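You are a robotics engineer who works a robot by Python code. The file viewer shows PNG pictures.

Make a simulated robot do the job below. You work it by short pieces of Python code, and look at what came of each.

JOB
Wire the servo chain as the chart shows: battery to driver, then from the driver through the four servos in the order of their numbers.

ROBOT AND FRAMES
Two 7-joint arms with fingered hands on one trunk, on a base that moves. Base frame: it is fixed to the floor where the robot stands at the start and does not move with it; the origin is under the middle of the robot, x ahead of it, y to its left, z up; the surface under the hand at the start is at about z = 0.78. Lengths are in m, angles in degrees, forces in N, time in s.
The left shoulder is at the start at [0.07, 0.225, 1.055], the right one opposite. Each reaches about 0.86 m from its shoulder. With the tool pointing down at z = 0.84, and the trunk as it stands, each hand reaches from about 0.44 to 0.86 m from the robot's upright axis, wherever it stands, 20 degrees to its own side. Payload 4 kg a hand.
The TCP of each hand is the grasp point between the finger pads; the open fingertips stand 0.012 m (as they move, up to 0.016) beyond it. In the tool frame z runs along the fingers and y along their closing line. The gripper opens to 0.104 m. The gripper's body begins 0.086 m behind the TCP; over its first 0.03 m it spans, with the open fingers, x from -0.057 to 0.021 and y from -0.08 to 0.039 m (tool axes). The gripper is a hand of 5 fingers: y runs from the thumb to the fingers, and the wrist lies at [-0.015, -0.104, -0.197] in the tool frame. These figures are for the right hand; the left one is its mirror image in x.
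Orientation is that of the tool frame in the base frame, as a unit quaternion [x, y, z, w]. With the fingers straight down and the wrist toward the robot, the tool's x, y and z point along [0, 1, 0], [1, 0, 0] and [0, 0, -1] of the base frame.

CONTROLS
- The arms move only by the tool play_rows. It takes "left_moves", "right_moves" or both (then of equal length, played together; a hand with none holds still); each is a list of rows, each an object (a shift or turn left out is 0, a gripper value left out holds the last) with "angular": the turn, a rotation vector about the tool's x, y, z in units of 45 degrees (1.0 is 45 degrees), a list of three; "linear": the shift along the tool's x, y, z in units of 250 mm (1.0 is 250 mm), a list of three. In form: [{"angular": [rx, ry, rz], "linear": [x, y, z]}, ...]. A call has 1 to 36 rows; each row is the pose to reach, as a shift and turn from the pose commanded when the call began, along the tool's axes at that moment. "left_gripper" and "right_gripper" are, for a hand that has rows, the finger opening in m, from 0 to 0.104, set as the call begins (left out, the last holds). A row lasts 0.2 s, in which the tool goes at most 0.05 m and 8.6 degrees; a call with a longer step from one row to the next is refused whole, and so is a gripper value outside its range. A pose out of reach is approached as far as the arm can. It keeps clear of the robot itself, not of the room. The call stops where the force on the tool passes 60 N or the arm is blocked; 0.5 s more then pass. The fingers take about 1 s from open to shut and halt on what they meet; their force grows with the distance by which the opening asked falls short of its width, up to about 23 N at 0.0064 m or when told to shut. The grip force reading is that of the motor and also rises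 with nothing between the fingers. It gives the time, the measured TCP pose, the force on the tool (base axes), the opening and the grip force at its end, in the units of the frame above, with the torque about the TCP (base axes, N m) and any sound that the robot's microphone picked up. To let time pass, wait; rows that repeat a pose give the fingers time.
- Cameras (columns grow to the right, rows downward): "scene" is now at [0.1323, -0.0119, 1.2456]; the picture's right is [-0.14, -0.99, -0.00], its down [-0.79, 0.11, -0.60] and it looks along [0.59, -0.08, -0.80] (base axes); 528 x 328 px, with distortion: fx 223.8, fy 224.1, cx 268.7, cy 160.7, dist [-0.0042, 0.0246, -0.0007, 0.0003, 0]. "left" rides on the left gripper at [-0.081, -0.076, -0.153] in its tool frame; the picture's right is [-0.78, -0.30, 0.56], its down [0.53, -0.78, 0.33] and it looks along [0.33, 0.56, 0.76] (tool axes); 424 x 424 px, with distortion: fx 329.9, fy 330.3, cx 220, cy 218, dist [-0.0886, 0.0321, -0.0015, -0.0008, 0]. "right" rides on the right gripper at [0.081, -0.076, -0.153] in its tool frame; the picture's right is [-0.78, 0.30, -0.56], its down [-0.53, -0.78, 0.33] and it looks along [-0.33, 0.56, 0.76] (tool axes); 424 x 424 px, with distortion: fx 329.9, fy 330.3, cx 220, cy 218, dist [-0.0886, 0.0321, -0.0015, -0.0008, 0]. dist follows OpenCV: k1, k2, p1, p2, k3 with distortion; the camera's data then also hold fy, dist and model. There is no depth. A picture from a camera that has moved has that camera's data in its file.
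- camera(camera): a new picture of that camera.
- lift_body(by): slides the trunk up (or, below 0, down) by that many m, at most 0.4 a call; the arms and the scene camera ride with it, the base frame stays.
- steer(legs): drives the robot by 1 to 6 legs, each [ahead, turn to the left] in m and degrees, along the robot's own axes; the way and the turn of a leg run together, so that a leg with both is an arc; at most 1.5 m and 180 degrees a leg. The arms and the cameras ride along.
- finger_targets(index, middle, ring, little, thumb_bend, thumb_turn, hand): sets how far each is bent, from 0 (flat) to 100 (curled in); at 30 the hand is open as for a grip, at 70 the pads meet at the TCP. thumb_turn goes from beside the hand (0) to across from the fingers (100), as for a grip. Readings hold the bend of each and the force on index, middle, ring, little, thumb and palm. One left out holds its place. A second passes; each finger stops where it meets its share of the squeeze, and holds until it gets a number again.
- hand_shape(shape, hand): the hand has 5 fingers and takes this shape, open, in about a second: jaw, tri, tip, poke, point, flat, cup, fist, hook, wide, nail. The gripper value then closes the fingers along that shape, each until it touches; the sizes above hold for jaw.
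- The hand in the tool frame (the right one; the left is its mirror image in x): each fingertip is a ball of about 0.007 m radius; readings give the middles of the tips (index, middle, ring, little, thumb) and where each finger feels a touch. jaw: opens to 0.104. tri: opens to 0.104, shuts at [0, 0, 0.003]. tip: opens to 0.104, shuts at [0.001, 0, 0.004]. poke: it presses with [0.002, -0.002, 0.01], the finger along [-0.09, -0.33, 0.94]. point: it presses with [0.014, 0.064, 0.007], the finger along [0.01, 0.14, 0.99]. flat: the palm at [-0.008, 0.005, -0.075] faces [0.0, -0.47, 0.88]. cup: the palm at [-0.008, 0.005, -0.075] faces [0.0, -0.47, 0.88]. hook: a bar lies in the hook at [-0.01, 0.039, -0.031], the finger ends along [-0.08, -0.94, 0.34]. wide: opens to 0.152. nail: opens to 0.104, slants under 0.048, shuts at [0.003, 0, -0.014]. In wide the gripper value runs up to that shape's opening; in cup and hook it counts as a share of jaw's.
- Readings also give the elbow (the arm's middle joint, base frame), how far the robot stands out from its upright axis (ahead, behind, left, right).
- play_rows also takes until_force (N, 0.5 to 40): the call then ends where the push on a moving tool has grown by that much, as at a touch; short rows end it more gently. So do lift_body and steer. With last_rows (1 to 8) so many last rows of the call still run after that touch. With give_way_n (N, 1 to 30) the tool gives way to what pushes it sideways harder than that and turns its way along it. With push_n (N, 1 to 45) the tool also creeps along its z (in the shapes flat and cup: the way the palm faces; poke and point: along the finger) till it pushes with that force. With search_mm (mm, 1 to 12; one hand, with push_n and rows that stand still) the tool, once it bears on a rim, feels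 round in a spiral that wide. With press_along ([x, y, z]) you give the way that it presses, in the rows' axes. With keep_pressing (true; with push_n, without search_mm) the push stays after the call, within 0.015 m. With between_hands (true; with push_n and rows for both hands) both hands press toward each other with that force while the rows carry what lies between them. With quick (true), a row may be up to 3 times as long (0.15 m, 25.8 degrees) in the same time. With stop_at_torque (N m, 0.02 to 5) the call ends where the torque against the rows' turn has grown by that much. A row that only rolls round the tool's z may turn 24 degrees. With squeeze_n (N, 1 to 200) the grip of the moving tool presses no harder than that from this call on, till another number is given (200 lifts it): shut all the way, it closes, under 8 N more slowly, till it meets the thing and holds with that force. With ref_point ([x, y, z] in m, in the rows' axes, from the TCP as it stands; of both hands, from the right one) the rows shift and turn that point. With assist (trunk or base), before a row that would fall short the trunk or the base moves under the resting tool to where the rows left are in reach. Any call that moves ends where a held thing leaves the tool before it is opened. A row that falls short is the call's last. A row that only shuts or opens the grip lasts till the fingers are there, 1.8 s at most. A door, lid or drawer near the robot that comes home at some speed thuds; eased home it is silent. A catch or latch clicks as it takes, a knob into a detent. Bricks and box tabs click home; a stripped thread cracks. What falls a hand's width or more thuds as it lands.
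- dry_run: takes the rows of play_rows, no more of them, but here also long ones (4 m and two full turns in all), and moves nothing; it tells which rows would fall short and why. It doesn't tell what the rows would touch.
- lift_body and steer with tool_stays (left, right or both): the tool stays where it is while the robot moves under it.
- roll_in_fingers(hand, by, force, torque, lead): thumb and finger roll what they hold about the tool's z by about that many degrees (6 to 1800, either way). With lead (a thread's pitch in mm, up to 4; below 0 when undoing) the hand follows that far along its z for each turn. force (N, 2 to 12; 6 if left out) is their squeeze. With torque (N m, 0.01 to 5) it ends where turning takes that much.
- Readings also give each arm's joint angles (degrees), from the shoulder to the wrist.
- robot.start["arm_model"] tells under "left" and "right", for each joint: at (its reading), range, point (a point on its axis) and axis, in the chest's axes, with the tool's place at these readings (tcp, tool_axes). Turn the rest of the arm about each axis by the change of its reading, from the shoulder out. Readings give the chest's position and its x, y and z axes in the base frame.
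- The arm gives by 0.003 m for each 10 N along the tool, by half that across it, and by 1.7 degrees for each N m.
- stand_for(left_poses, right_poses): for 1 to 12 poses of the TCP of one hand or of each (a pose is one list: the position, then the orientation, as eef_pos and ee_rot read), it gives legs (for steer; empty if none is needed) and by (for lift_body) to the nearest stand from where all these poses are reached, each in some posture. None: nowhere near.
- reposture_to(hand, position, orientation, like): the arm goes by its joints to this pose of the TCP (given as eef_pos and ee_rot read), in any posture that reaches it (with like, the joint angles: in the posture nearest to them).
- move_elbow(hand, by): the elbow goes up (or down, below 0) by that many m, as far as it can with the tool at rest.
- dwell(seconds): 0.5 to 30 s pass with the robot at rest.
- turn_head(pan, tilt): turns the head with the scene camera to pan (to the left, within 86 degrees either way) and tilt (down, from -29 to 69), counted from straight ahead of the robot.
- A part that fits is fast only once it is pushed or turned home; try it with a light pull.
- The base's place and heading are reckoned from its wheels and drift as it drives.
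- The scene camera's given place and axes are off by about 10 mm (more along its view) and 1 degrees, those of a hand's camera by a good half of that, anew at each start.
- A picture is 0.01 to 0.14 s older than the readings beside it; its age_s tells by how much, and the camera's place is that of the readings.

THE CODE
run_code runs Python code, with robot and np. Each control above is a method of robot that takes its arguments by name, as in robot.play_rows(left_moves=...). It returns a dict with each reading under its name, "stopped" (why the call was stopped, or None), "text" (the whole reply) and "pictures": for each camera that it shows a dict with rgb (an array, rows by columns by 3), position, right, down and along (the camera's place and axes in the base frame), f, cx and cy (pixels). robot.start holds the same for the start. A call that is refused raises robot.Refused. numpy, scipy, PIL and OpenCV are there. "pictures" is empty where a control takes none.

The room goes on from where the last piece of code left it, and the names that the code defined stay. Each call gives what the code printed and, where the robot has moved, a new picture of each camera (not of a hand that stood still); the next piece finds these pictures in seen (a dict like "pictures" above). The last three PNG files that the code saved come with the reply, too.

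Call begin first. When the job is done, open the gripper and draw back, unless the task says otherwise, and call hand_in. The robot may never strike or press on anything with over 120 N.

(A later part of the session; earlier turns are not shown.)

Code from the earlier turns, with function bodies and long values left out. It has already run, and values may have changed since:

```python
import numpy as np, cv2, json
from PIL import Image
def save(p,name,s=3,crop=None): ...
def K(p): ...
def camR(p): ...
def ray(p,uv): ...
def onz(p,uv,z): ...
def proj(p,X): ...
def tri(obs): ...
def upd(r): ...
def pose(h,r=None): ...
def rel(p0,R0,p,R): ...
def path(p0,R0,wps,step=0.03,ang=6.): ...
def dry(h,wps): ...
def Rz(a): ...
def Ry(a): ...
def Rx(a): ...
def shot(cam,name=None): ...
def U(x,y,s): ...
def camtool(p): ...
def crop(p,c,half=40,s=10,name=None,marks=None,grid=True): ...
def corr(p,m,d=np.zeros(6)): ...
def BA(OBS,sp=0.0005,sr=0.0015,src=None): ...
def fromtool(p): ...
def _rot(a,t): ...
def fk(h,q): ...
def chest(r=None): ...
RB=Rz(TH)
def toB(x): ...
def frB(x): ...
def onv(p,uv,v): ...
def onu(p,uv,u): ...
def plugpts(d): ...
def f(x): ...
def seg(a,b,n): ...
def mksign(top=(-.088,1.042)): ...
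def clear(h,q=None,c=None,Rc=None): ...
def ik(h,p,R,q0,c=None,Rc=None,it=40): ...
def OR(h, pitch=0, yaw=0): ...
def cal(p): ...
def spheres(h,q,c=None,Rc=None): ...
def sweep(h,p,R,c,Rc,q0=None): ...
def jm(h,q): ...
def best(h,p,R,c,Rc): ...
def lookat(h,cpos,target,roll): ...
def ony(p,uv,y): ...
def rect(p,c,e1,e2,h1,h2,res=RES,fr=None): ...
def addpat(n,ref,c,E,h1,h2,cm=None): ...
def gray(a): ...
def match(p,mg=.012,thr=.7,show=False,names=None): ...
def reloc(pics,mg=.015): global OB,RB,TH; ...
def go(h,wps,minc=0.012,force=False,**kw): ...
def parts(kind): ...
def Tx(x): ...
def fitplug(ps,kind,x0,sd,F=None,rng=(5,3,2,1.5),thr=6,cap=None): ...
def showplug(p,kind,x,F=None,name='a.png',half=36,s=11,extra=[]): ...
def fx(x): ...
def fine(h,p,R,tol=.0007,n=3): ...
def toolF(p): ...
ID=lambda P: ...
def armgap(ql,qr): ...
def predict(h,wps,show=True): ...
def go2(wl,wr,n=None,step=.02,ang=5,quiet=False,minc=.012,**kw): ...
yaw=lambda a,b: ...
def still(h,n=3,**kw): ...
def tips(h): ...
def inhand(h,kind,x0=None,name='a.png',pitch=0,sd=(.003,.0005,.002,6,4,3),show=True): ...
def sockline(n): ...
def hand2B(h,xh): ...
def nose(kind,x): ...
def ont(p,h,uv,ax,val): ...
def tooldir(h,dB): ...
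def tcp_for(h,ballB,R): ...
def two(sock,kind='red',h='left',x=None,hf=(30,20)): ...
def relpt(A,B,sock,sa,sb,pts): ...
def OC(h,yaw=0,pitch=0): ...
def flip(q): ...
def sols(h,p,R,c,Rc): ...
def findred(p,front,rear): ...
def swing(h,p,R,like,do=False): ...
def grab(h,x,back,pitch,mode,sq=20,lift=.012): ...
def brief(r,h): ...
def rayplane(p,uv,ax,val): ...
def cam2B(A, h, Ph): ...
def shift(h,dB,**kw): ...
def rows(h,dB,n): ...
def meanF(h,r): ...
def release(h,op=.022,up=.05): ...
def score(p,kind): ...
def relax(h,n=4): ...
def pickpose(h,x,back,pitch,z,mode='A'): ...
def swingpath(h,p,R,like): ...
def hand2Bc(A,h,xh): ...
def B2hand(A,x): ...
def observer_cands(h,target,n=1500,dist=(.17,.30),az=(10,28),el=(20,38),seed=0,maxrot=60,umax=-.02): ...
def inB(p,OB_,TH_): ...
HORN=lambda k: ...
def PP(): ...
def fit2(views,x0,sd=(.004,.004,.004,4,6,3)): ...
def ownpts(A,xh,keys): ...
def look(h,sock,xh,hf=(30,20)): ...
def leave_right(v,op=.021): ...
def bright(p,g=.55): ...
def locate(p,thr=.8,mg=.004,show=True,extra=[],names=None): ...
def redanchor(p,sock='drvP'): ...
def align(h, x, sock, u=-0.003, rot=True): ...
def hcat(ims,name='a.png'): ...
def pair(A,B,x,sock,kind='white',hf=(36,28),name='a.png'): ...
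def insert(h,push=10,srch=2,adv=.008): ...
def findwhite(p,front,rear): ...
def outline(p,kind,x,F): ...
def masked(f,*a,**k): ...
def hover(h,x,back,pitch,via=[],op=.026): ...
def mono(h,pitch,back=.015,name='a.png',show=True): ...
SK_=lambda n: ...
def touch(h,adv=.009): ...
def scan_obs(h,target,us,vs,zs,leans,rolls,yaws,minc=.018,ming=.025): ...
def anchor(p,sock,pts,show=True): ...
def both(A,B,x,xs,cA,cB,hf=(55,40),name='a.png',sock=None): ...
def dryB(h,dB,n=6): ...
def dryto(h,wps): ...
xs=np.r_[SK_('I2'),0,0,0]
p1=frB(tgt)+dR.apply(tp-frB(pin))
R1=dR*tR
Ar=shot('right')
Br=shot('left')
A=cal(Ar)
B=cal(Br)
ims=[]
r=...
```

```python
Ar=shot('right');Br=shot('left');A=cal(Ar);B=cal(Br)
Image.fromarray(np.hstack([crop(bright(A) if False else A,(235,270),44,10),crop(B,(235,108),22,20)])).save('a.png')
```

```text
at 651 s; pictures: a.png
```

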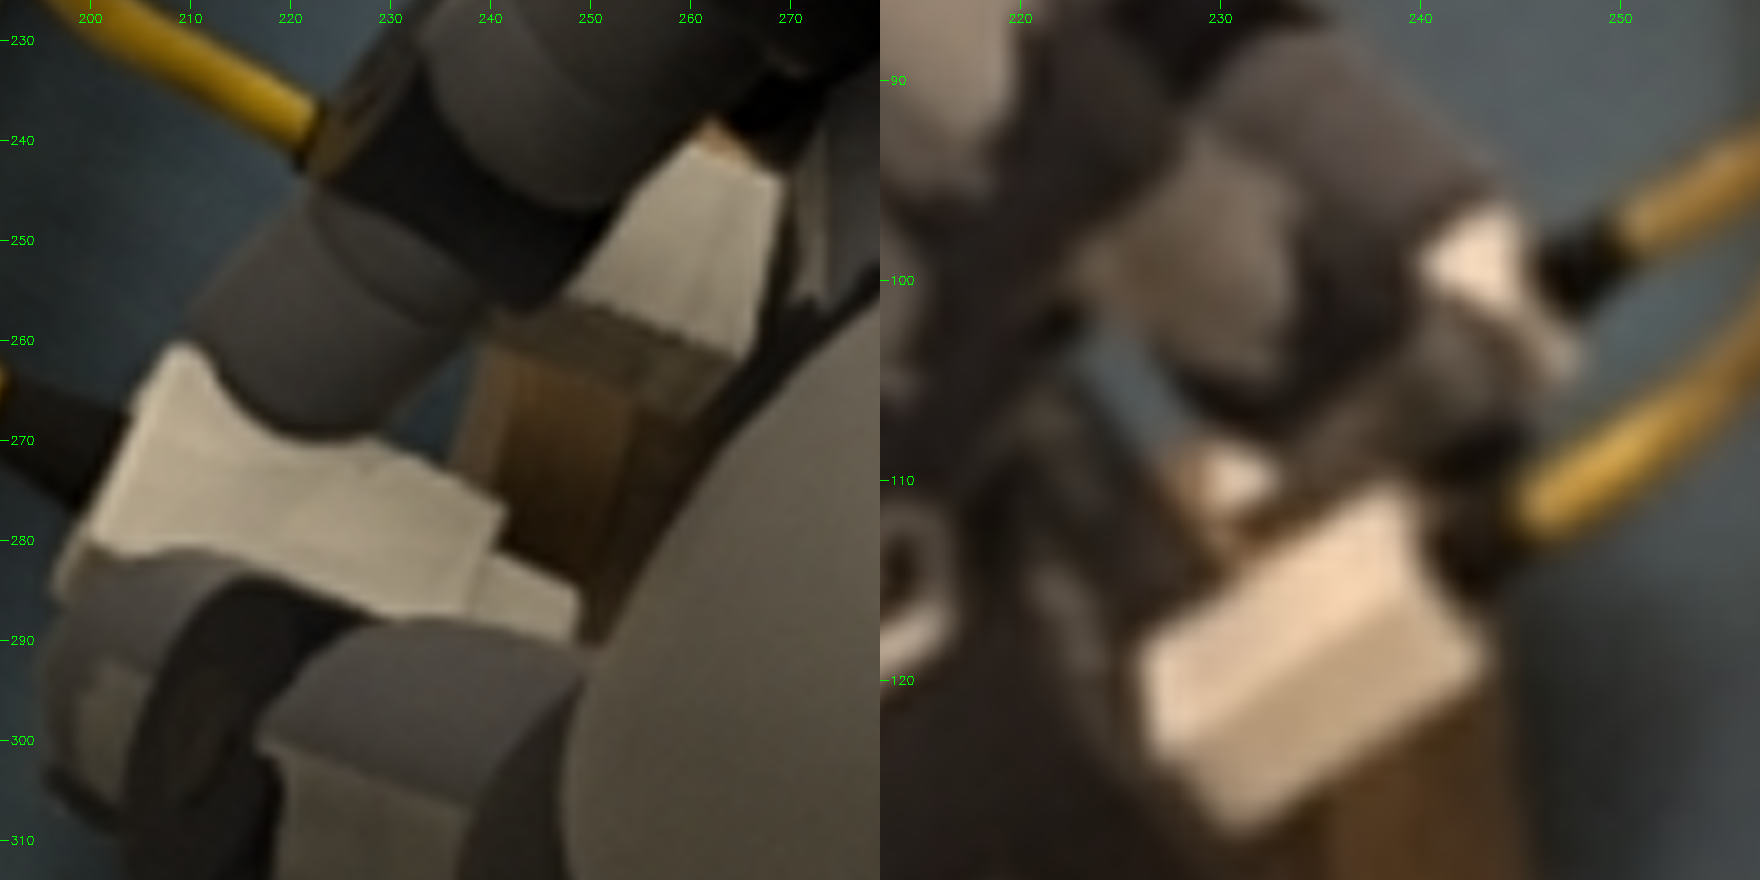

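```python
A=anchor(Ar,'I2',dict(FL=(269.3,244),FR=(265.4,261.7)))
B=anchor(Br,'I2',dict(RR=(239,109.7),RL=(240,115),bRL=(243.5,119),FL=(226.8,123.5),FR=(226,118.5),bFL=(231,127.7)))
oA=dict(RL=(208.7,260),RR=(199.7,280),FL=(241.7,276.7),bRR=(195.8,285.7),nL=(249,285.6))
oB=dict(RR=(244.3,96),bRL=(248,104.5))
x=fit2([(A,oA,.5),(B,oB,.7)],np.array([-.011,-.218,.821,-5,0,0]),sd=(.004,.004,.004,8,4,3));print(fx(x),nose('white',x)*1000)
both(A,B,x,xs,(235,270),(235,108),hf=(44,22),sock='O2')
```

```text
loc [-0.7  0.9  1. ] [0.07 0.03 0.01] res [ 0.4 -0.4 -0.4  0.3]

  loc [-0.9 -0.4 -0.3] [ 0.03  0.03 -0.12] res [ 0.3  0.5 -0.1 -0.3 -0.3  0.2  0.1 -0.3  0.7  0.1 -0.6 -0.2]
  res [-0.4  0.3  0.2  0.4 -0.2  0.2 -0.1 -1.2  1.1  0.   0.3 -0.3  0.4  0.1]
pos [ -12.1 -217.7  821.2] ypr [-3.   2.7 -2. ] [  -5.3422 -218.0654  820.9083]
at 651 s; pictures: a.png
```

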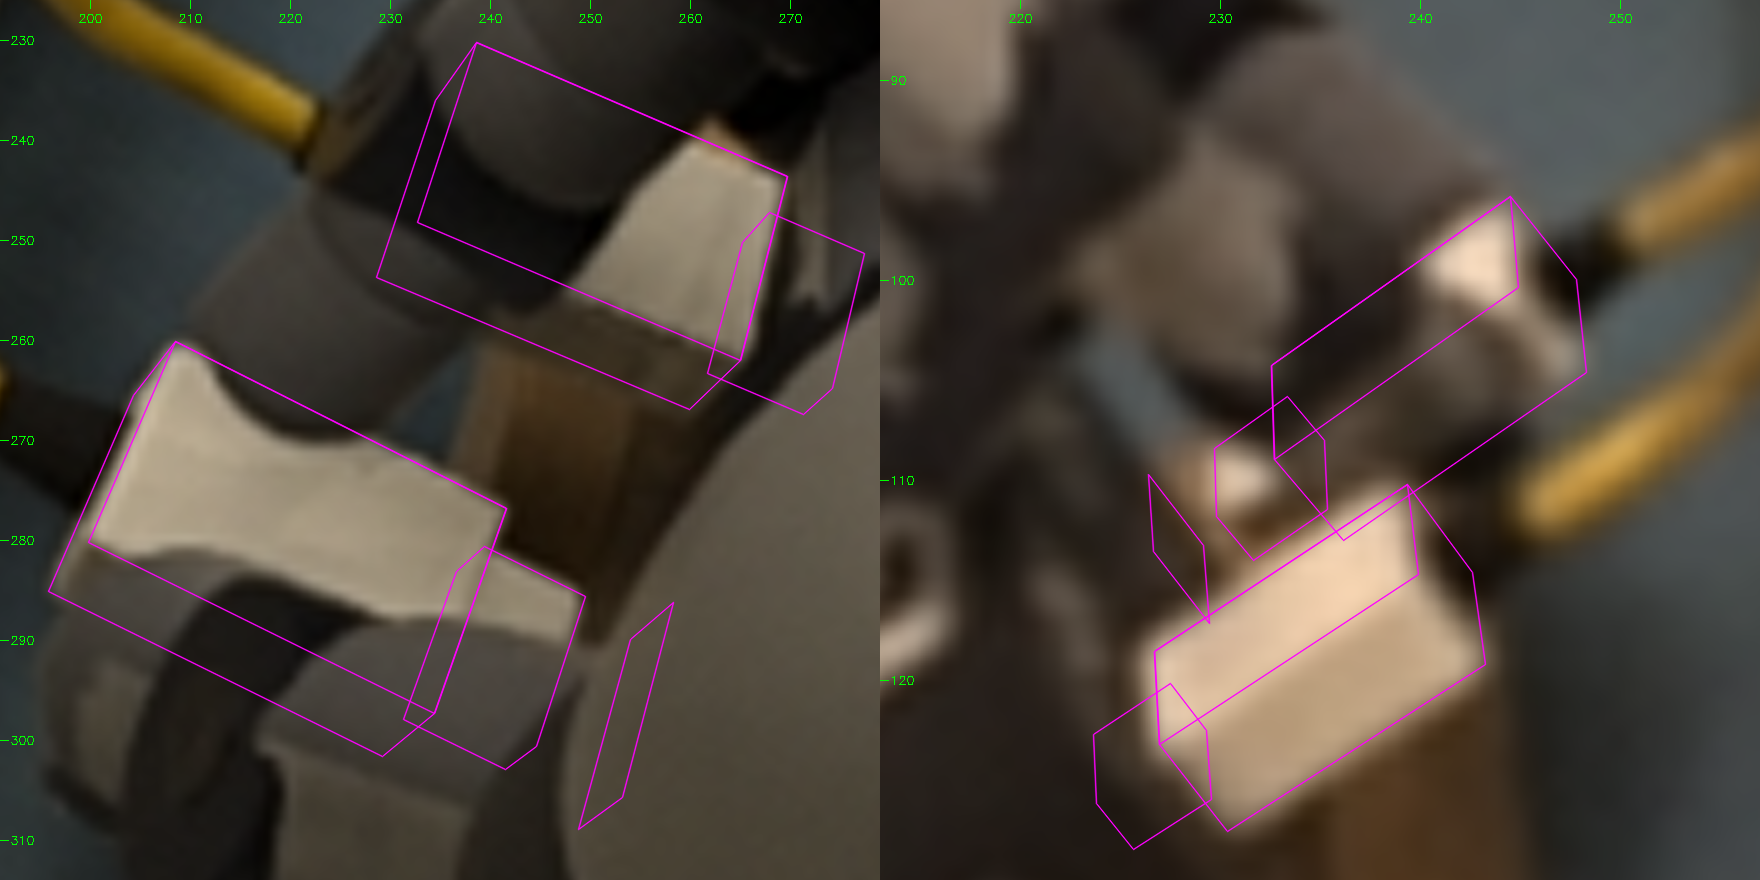

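```python
tp,tR=pose('right');n=nose('white',x);dR=RB*Ry(-1.5)*RB.inv()
p1=frB(n+[.002,0,-.0002])+dR.apply(tp-frB(n));R1=dR*tR
r=go('right',[(p1,R1)],step=.002,ang=1,until_force=2.5)
r=touch('right',.009)
Ar=shot('right');Br=shot('left');A=cal(Ar);B=cal(Br)
Image.fromarray(np.hstack([crop(A,(235,270),44,10),crop(B,(235,108),22,20)])).save('a.png')
```

```text
right t 651.4 B [-0.0191 -0.2196  0.8272] F_B [-0.2  0.4  0.4] w 0.0082 gf 12.2 ff [11.8, 0.1, 0.0, 0.0, 11.6, 0.0] q [  52   48 -115   42  -27   68   59]
   | right_touch: [[0.0012, 0.0064, 0.0042], -, -, -, [0.0005, -0.0069, 0.003]]
   err [0.9708 0.5516 0.8371] 0.14
   clear {'fore': 0.056, 'cam': 0.024, 'stalk': 0.046}
right t 653.2 B [-0.0164 -0.2205  0.8258] F_B [-0.6  0.6 -0.3] w 0.009 gf 12.5 ff [11.4, 0.0, 0.1, 0.1, 11.1, 0.0] q [  52   48 -115   41  -27   68   59]
   | right_touch: [[0.0006, 0.0074, 0.0044], -, -, -, [0.0007, -0.0072, 0.003]]
   | stopped in row 6 (right hand): the force on the tool changed by as much as was asked; the commanded pose now lies on the row's line, as far along as the tool got
   moved [ 2.7 -0.9 -1.4]
at 653 s; pictures: scene, right, a.png
```

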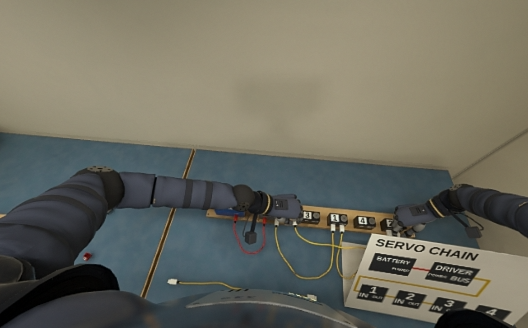

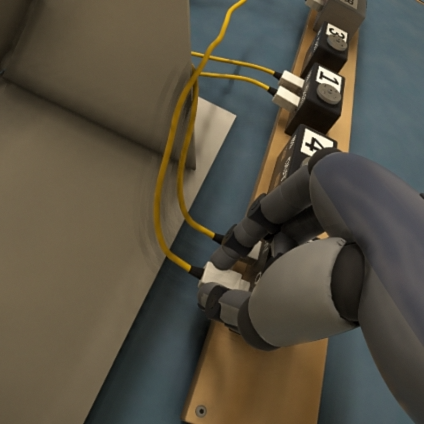

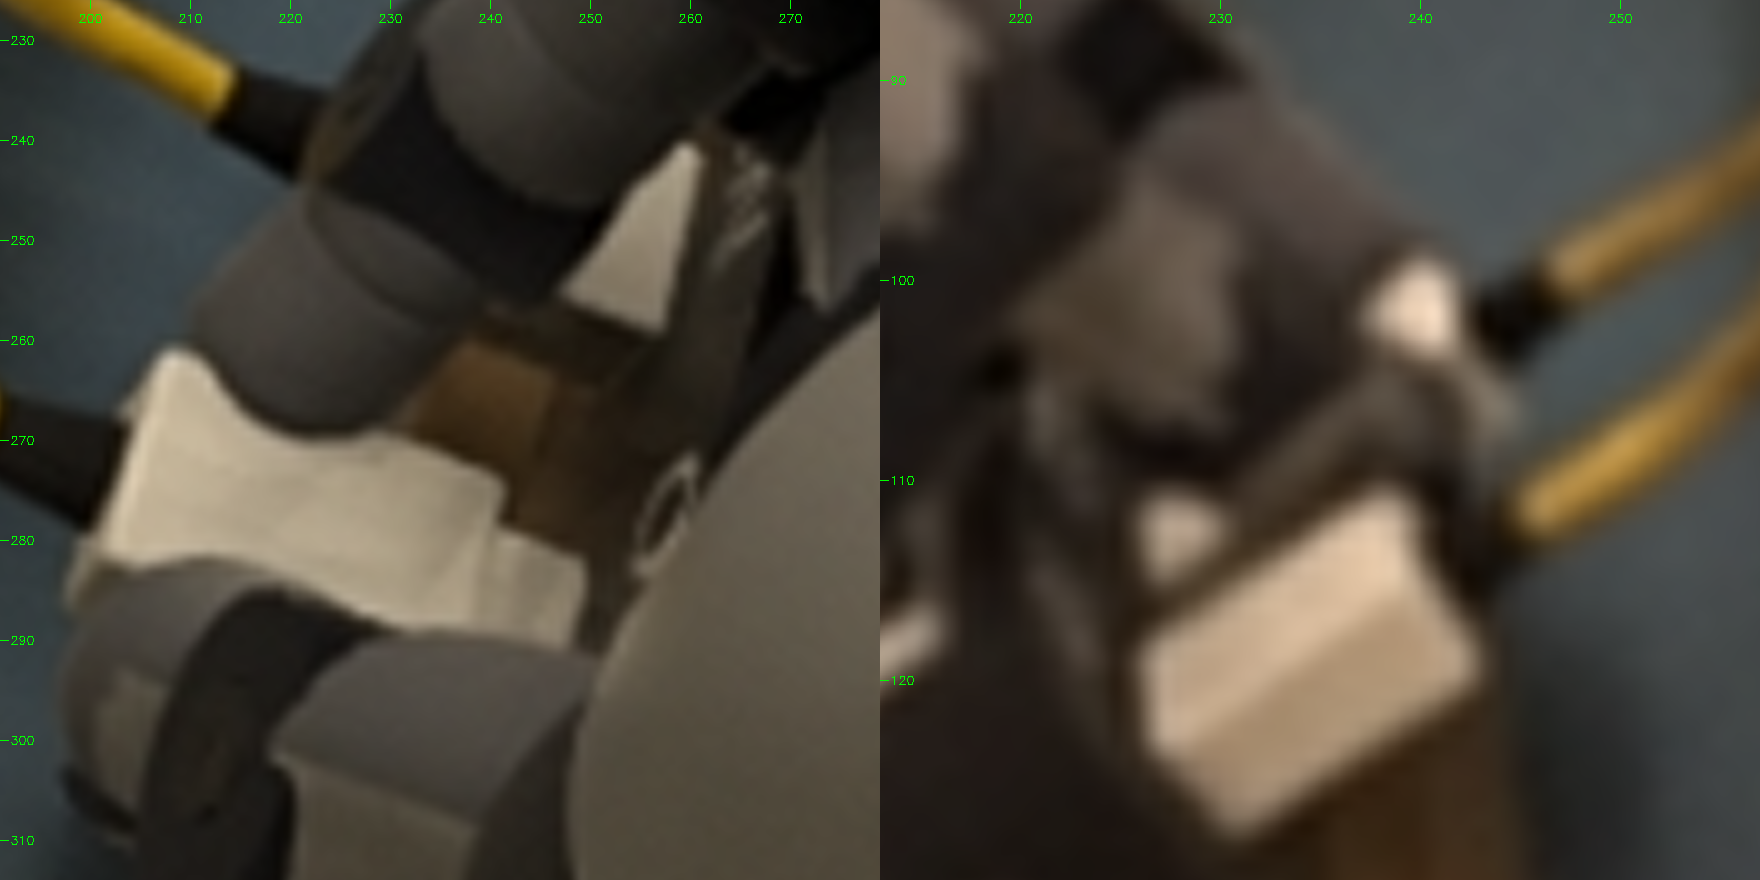

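```python
A=anchor(Ar,'I2',dict(FL=(261.2,241),FR=(257.4,259.3)))
B=anchor(Br,'I2',dict(RR=(239,109.7),RL=(240,115),bRL=(243.3,119),FL=(226.8,123.5),FR=(226,118.5),bFL=(231,127.9)))
oA=dict(RL=(207.8,260.7),RR=(200.5,281.5),FL=(241.7,274.3),bRR=(196.8,286.7),nL=(249.7,282))
oB=dict(RR=(240.8,98.7),bRL=(245,107),nR=(226,111.3))
x=fit2([(A,oA,.5),(B,oB,.7)],np.array([-.007,-.218,.82,0,0,0]),sd=(.004,.004,.004,8,4,3));print(fx(x),nose('white',x)*1000)
both(A,B,x,xs,(235,270),(235,108),hf=(44,22),sock='O2')
```

```text
loc [-2.2  2.   0.8] [0.09 0.06 0.02] res [ 0.6 -0.  -0.7 -0.1]

  loc [-0.8 -0.4 -0.3] [ 0.04  0.02 -0.11] res [ 0.3  0.5 -0.2 -0.2 -0.1  0.3  0.1 -0.3  0.7  0.1 -0.7 -0.3]
  res [-0.7 -0.2  0.4  0.4 -0.1 -0.1  0.  -0.4  0.9  0.4  0.5 -0.2  0.6 -0.1  0.4  0.1]
pos [  -6.4 -215.8  821.3] ypr [ 2.2  0.9 -1.2] [   0.4323 -215.5302  821.1611]
at 653 s; pictures: a.png
```

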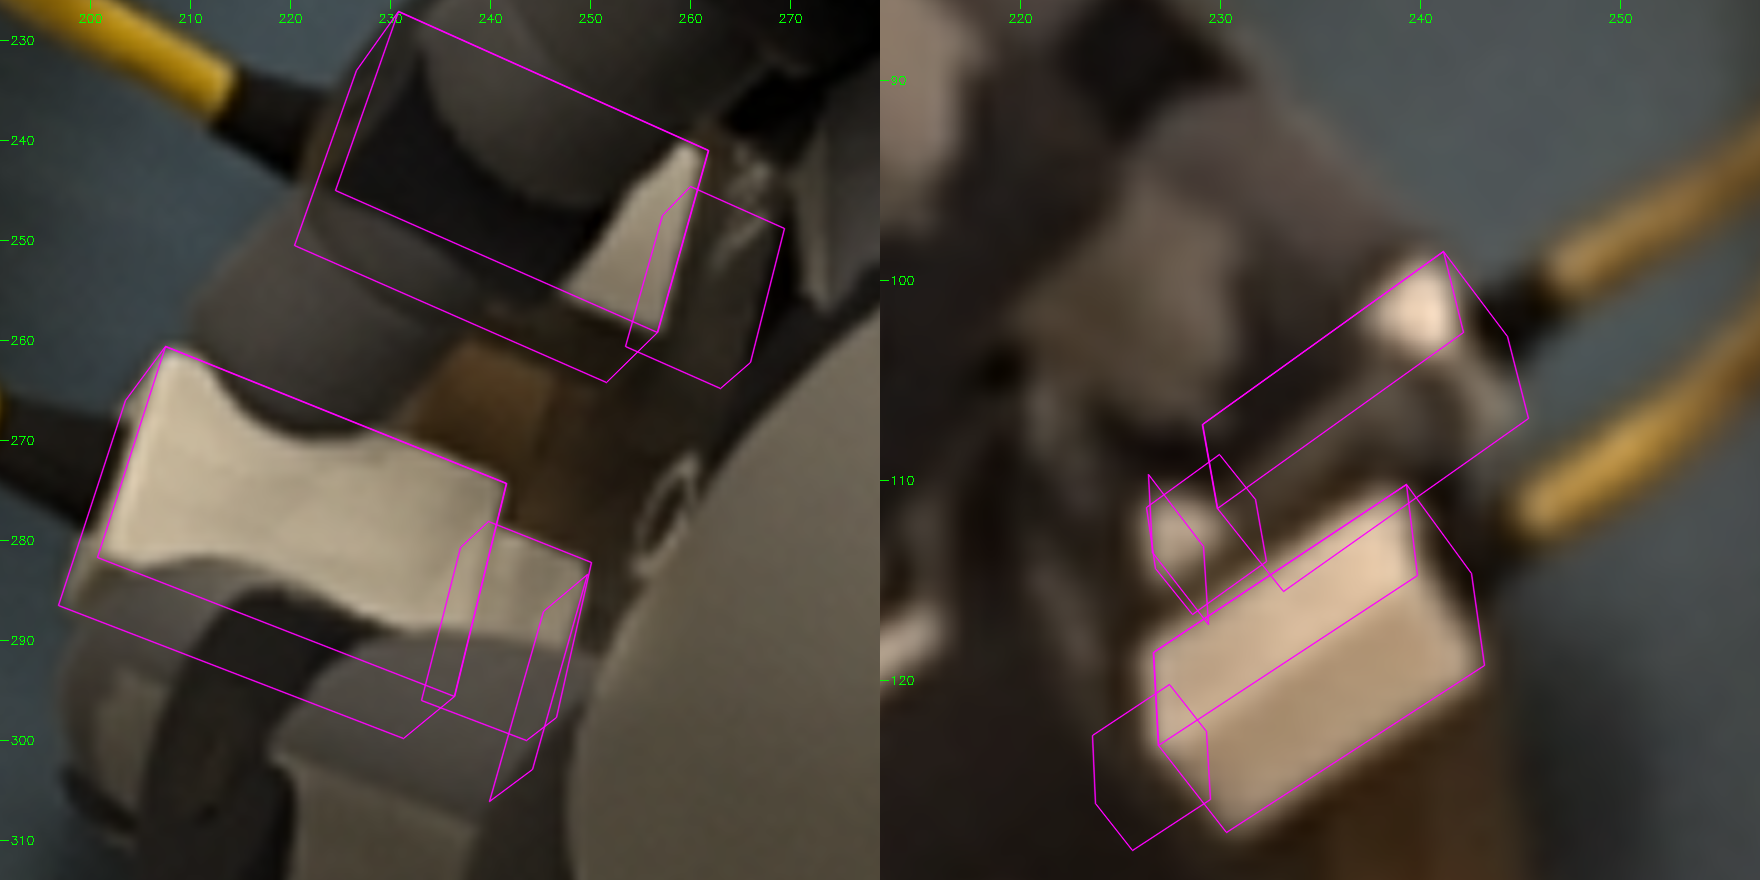

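```python
p0=toB(pose('right')[0])
r=upd(robot.play_rows(**rows('right',[-.001,-.0024,-.0004],3)));print(((toB(pose('right')[0])-p0)*1000).round(1))
r=touch('right',.008)
Ar=shot('right');Br=shot('left');A=cal(Ar);B=cal(Br)
Image.fromarray(np.hstack([crop(A,(235,270),44,10),crop(B,(235,108),22,20)])).save('a.png')
```

```text
[-0.7 -0.4  0.2]
right t 655.7 B [-0.0145 -0.2218  0.8261] F_B [-0.   0.4  0. ] w 0.009 gf 12.0 ff [11.5, 0.1, 0.0, 0.1, 10.9, 0.0] q [  52   47 -114   39  -27   69   59]
   | right_touch: [[0.001, 0.0068, 0.0042], -, -, -, [0.0022, -0.0067, 0.003]]
   | stopped in row 5 (right hand): the force on the tool changed by as much as was asked; the commanded pose now lies on the row's line, as far along as the tool got
   moved [ 2.5 -0.8  0.1]
at 656 s; pictures: scene, a.png
```

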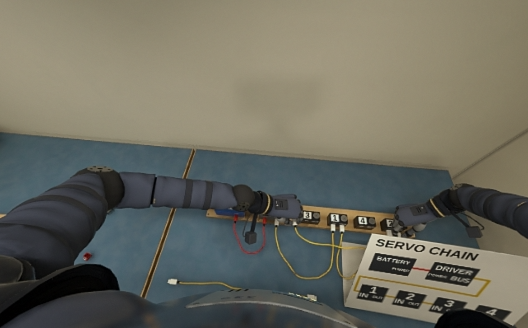

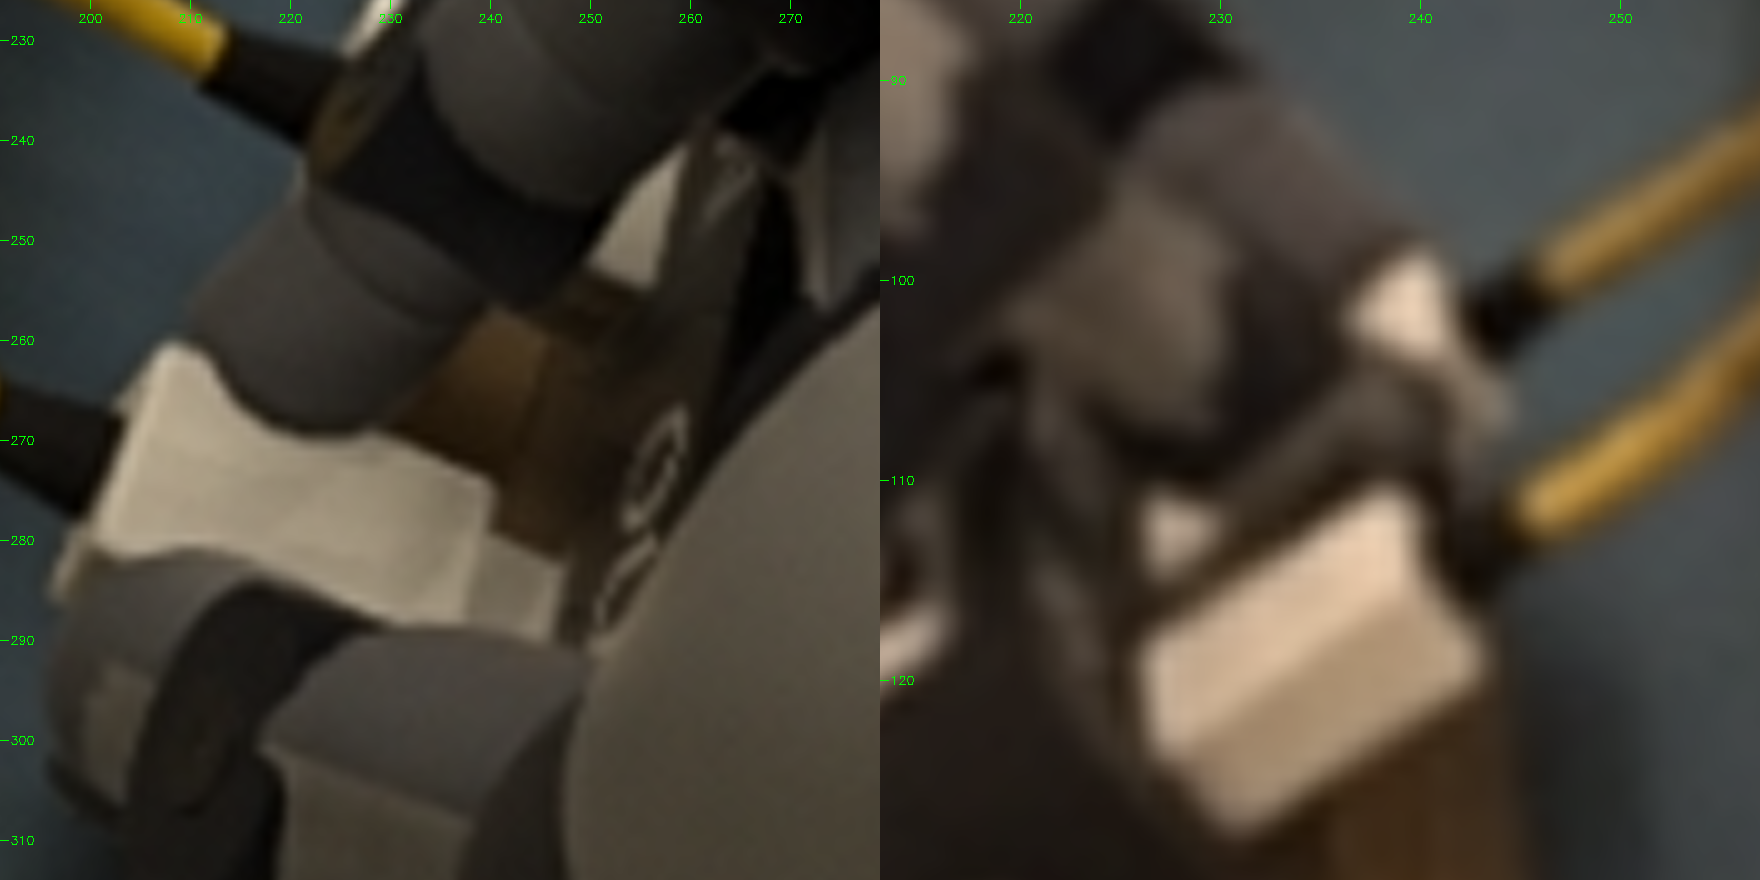

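```python
p0=toB(pose('right')[0])
r=still('right',10,push_n=9,search_mm=1.5,squeeze_n=16,press_along=tooldir('right',[1,0,0]));brief(r,'right');print('   moved',((toB(pose('right')[0])-p0)*1000).round(1))
print([l for l in r['text'].split('\n') if 'heard' in l or 'right_torque' in l])
Ar=shot('right');Br=shot('left');A=cal(Ar);B=cal(Br)
Image.fromarray(np.hstack([crop(A,(235,270),44,10),crop(B,(235,108),22,20)])).save('a.png')
```

```text
right t 669.3 B [-0.0137 -0.2214  0.8327] F_B [-1.8 -1.6  2.1] w 0.0001 gf 16.2 ff [0.0, 0.0, 0.1, 0.0, 0.0, 0.1] q [  52   48 -114   41  -29   70   60]
   | right_mean force: [-5.44, -2.32, 1.6]
   | the right tool went since the first touch: [0.0019, 0.0015, 0.0063]
   | stopped in row 10 (right hand): the held thing left the tool; the commanded pose is now the measured one
   moved [0.9 0.4 6.6]
['right_torque: [-0.02, 0.01, -0.04]']
at 669 s; pictures: scene, right, a.png
```

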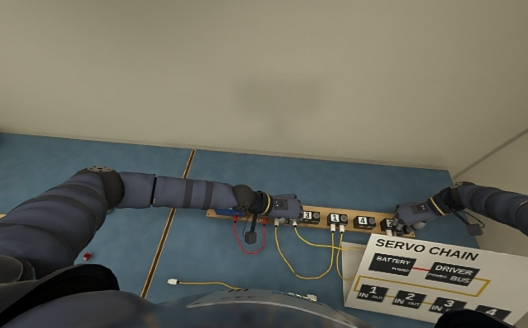

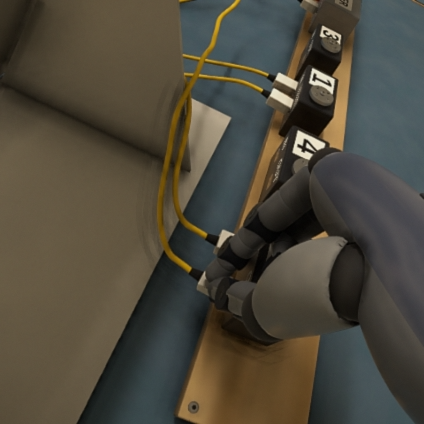

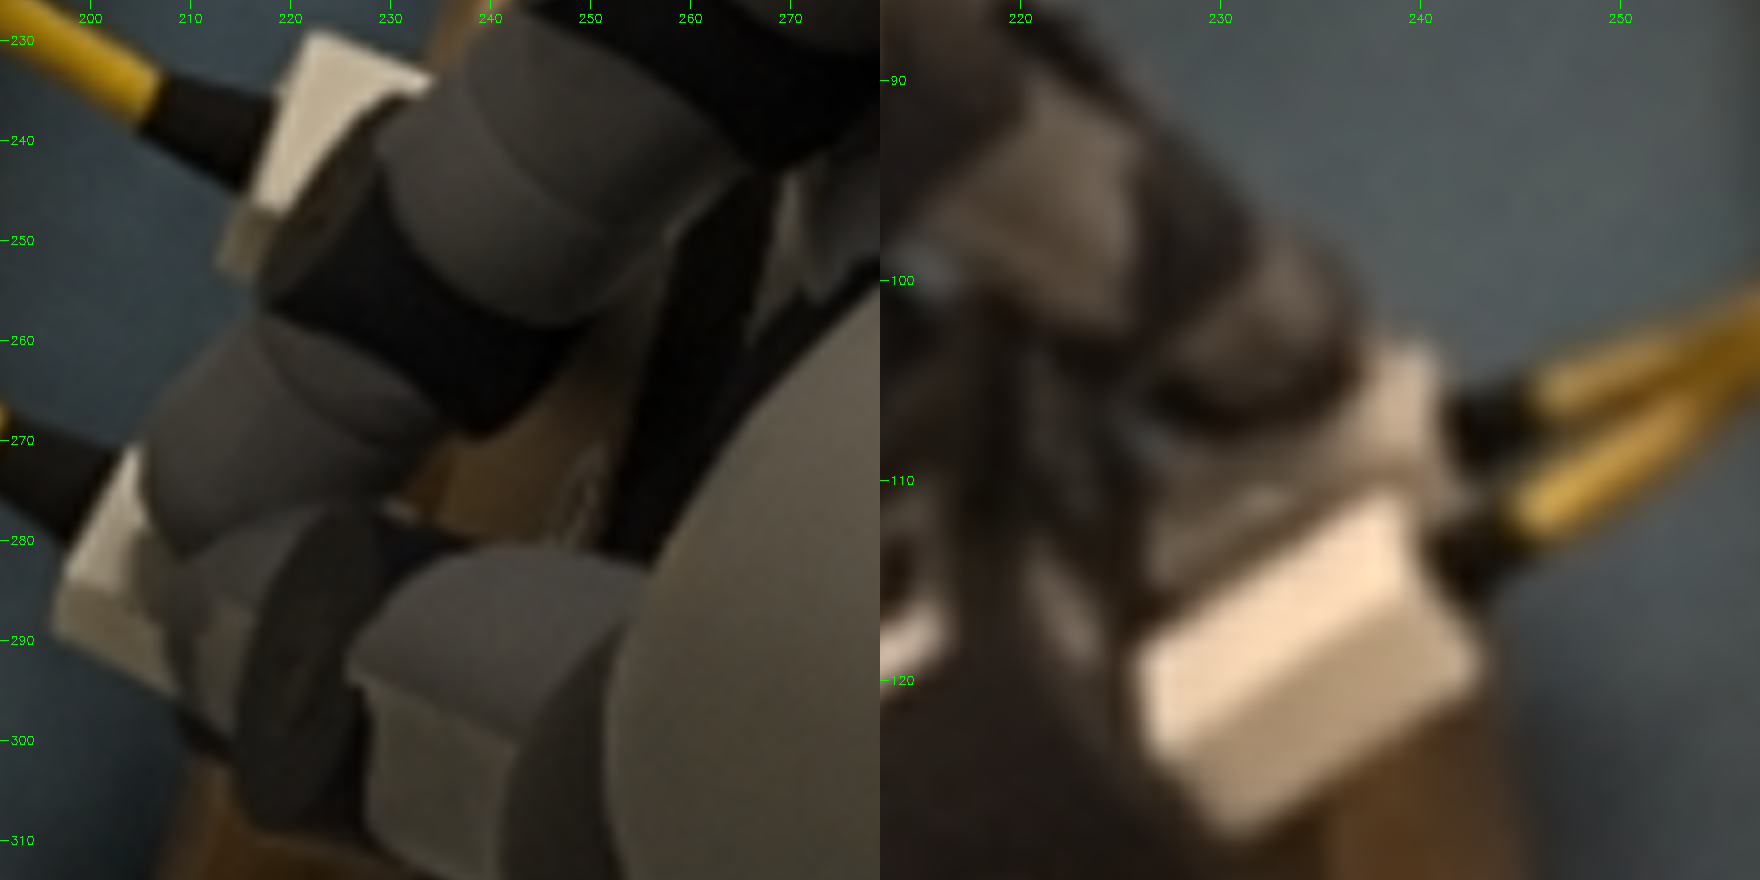

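```python
r=upd(robot.play_rows(**rows('right',[-.002,0,.005],4)));brief(r,'right')
r=still('right',5,grip=.022);brief(r,'right')
Ar=shot('right');Br=shot('left');A=cal(Ar);B=cal(Br)
Image.fromarray(np.hstack([crop(A,(230,270),44,10),crop(B,(235,108),22,20)])).save('a.png')
```

```text
right t 670.6 B [-0.0133 -0.2198  0.8371] F_B [ 0.1 -0.2 -0.6] w 0.0 gf 16.2 ff [0.1, 0.0, 0.1, 0.0, 0.0, 0.1] q [  53   49 -114   43  -29   69   61]
right t 672.3 B [-0.0144 -0.2213  0.8361] F_B [ 0.  -0.6  0.4] w 0.0209 gf 0.1 ff [0.0, 0.0, 0.0, 0.0, 0.0, 0.0] q [  53   49 -114   43  -29   69   61]
   | right_mean force: [-0.04, 0.23, -0.21]
at 672 s; pictures: scene, right, a.png
```

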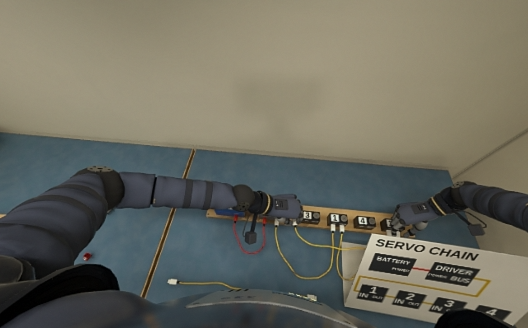

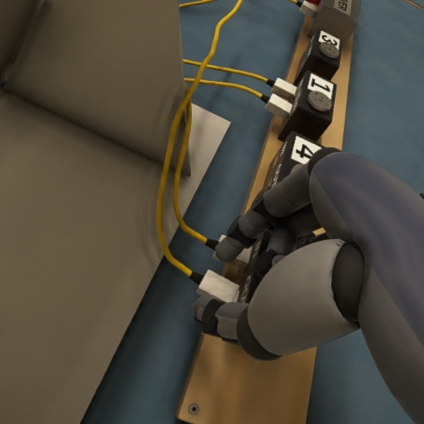

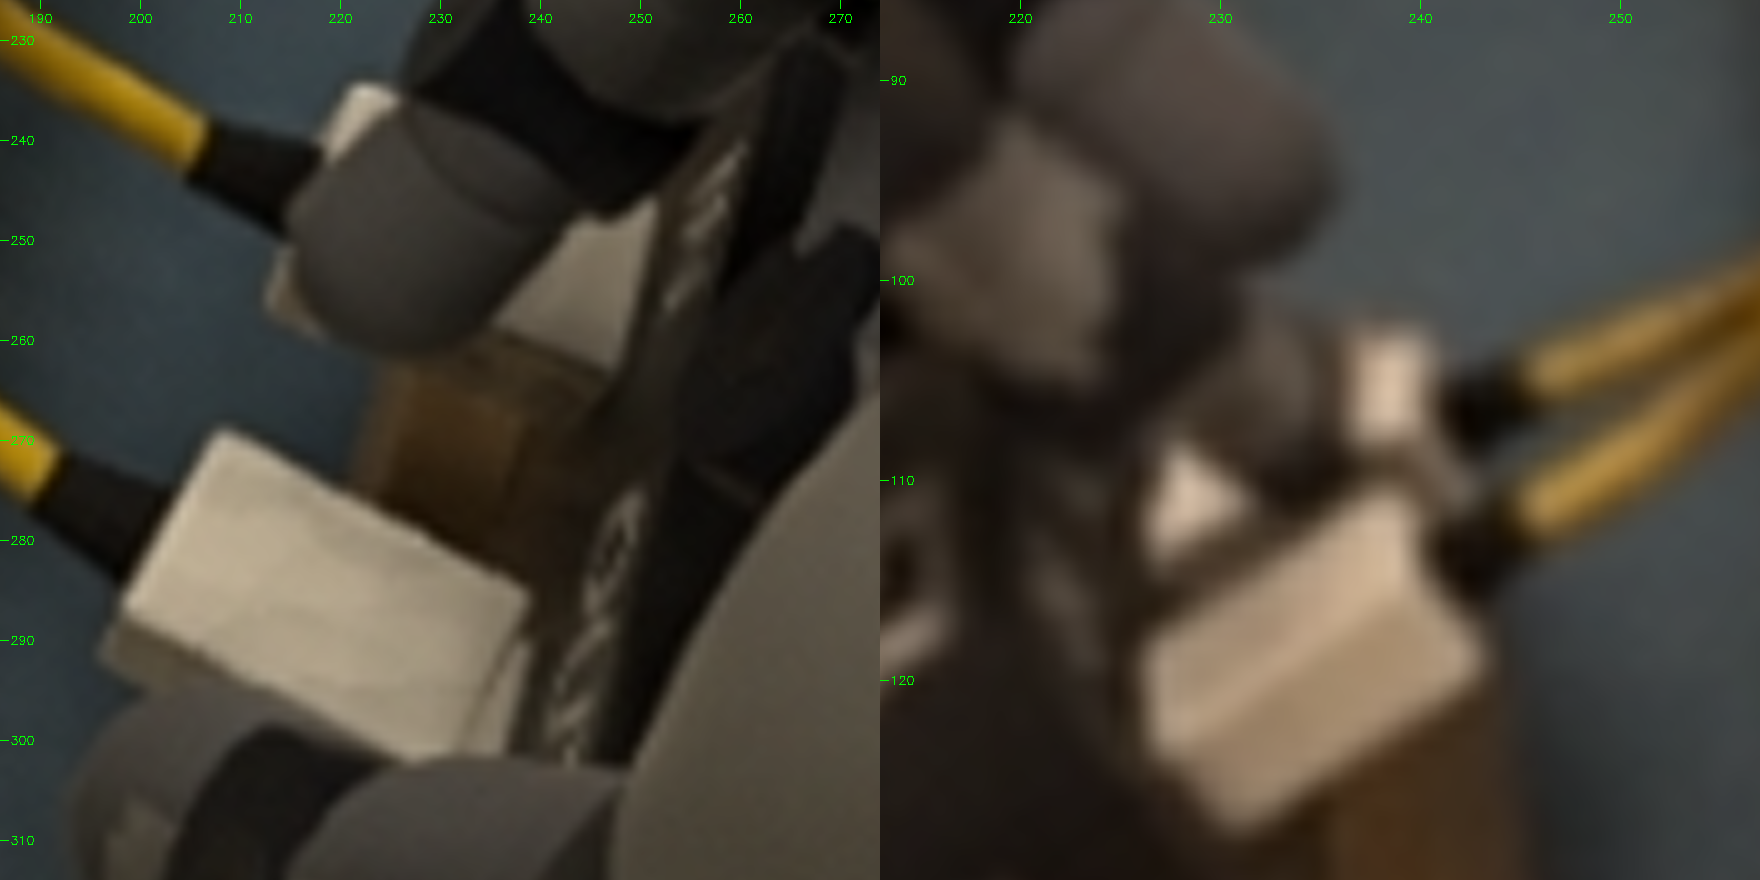

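```python
tp,tR=pose('right');print(RB.inv().apply(tR.apply([0,0,1])));tips('right')
r=go('right',[(frB([-.0125,-.2232,.8365]),tR)],step=.002,until_force=2);print(fine('right',frB([-.0125,-.2232,.8365]),tR))
r=go('right',[(frB([-.0120,-.2232,.8255]),tR)],step=.002,until_force=1.8)
Ar=shot('right');Br=shot('left');A=cal(Ar);B=cal(Br)
Image.fromarray(np.hstack([crop(A,(230,270),44,10),crop(B,(235,108),22,20)])).save('a.png')
```

```text
[-0.3144  0.0039 -0.9493]
   tips [0.0001, 0.0178, 0.0041] [-0.0005, -0.0193, 0.0034] bend [61.0, 93.0, 95.0, 96.0, 62.0, 100.0]
right t 673.1 B [-0.011  -0.2231  0.8364] F_B [-0.6  0.8 -0.2] w 0.0209 gf 0.0 ff [0.0, 0.0, 0.0, 0.0, 0.1, 0.0] q [  53   48 -114   42  -29   70   61]
   err [ 1.5027  0.3454 -0.0921] 0.0
   clear {'cam': 0.029, 'stalk': 0.049}
[ 0.5027  1.2454 -0.0921]
right t 676.4 B [-0.0132 -0.2226  0.8265] F_B [0.2 0.1 1.1] w 0.0206 gf 0.1 ff [0.2, 0.4, 0.6, 0.0, 0.1, 0.1] q [  51   47 -113   38  -28   71   59]
   | right_touch: [-, [-0.0133, 0.006, -0.0255], [-0.0295, 0.0094, -0.0299], -, -]
   | stopped in row 6 (right hand): the force on the tool changed by as much as was asked; the commanded pose now lies on the row's line, as far along as the tool got
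   err [-1.2927  0.4781  1.0079] 0.16
   clear {'fore': 0.059, 'cam': 0.031, 'stalk': 0.052}
at 676 s; pictures: scene, right, a.png
```

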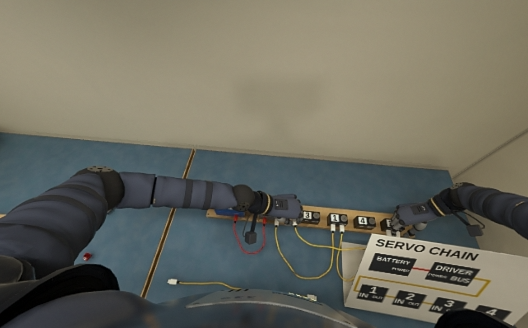

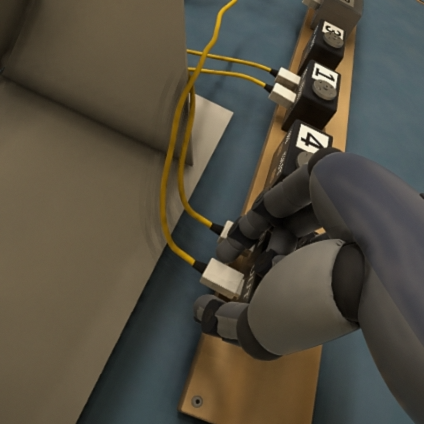

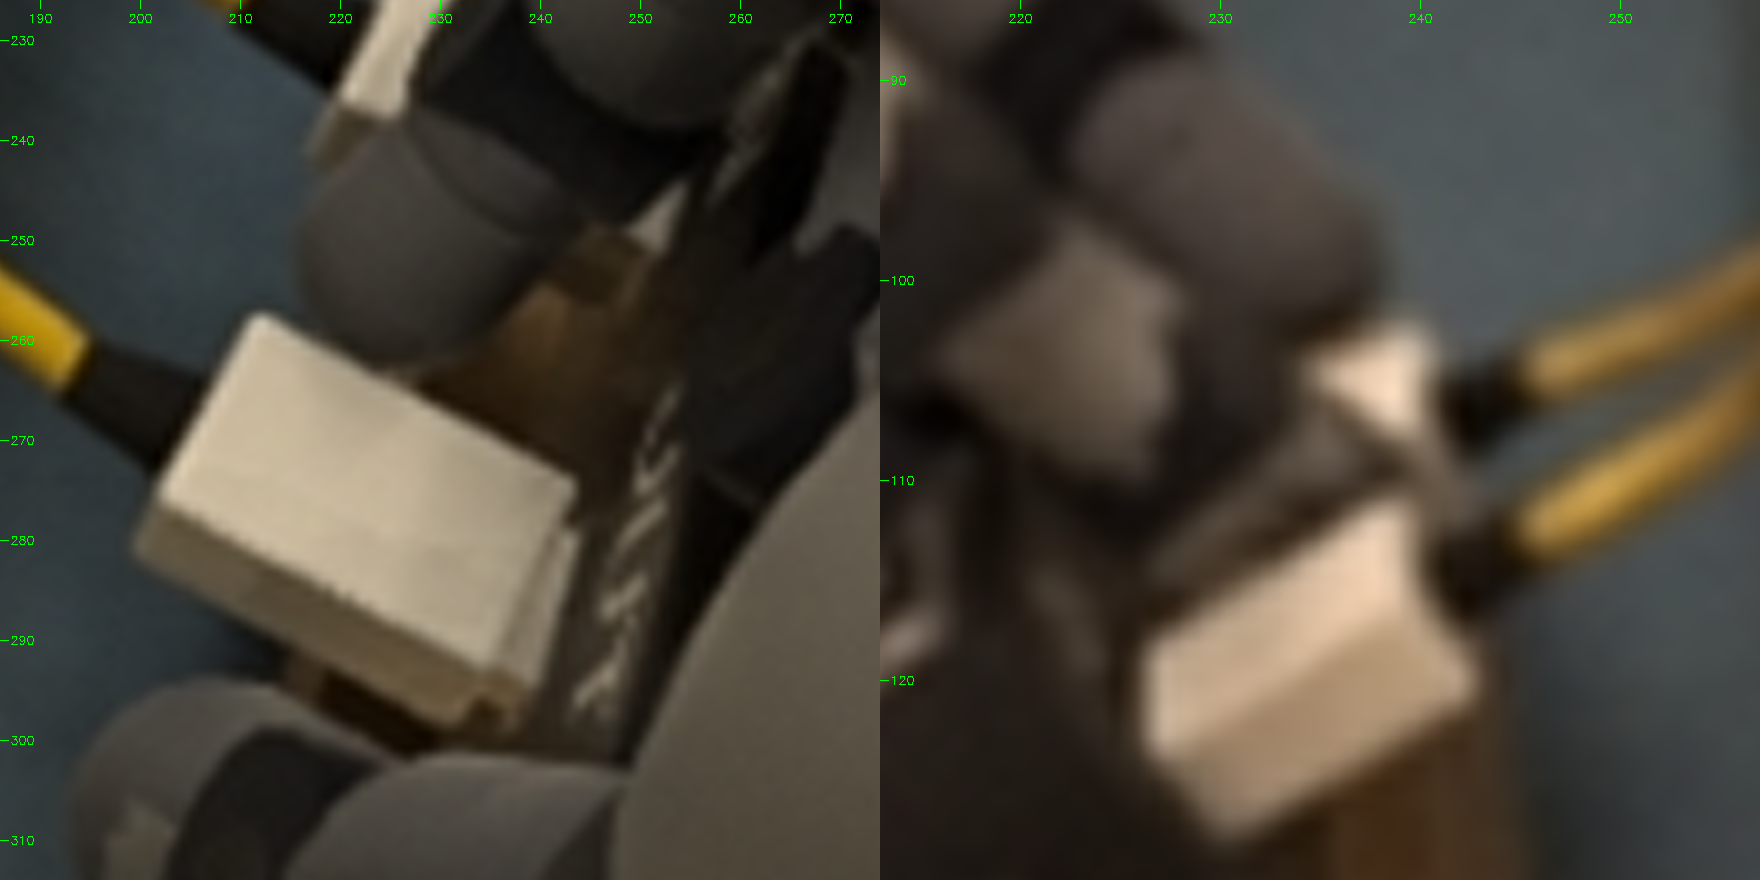

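```python
r=upd(robot.play_rows(**rows('right',[0,.0015,-.0012],6),right_gripper=0.,squeeze_n=5));brief(r,'right')
r=still('right',4,grip=0.,squeeze_n=5);brief(r,'right');tips('right')
Ar=shot('right');Br=shot('left');A=cal(Ar);B=cal(Br)
Image.fromarray(np.hstack([crop(A,(230,270),44,10),crop(B,(235,108),22,20)])).save('a.png')
```

```text
right t 678.3 B [-0.0133 -0.2212  0.8268] F_B [ 0.5 -0.6  0.8] w 0.0094 gf 2.8 ff [2.8, 0.0, 0.1, 0.0, 3.1, 0.1] q [  51   47 -113   38  -28   70   60]
   | right_touch: [[-0.0006, 0.0084, 0.0059], -, -, -, [-0.0015, -0.005, 0.0045]]
right t 679.1 B [-0.0133 -0.2211  0.8269] F_B [-0.7 -2.   1.1] w 0.0094 gf 2.9 ff [2.8, 0.1, 0.1, 0.1, 3.2, 0.0] q [  51   47 -113   38  -28   70   60]
   | right_mean force: [-0.47, -0.75, 0.55]
   | right_touch: [[-0.0003, 0.0094, 0.0065], -, -, -, [-0.0009, -0.0044, 0.0047]]
   tips [-0.0001, 0.0142, 0.004] [-0.0003, -0.0107, 0.0026] bend [64.0, 97.0, 99.0, 100.0, 67.0, 100.0]
at 679 s; pictures: scene, right, a.png
```

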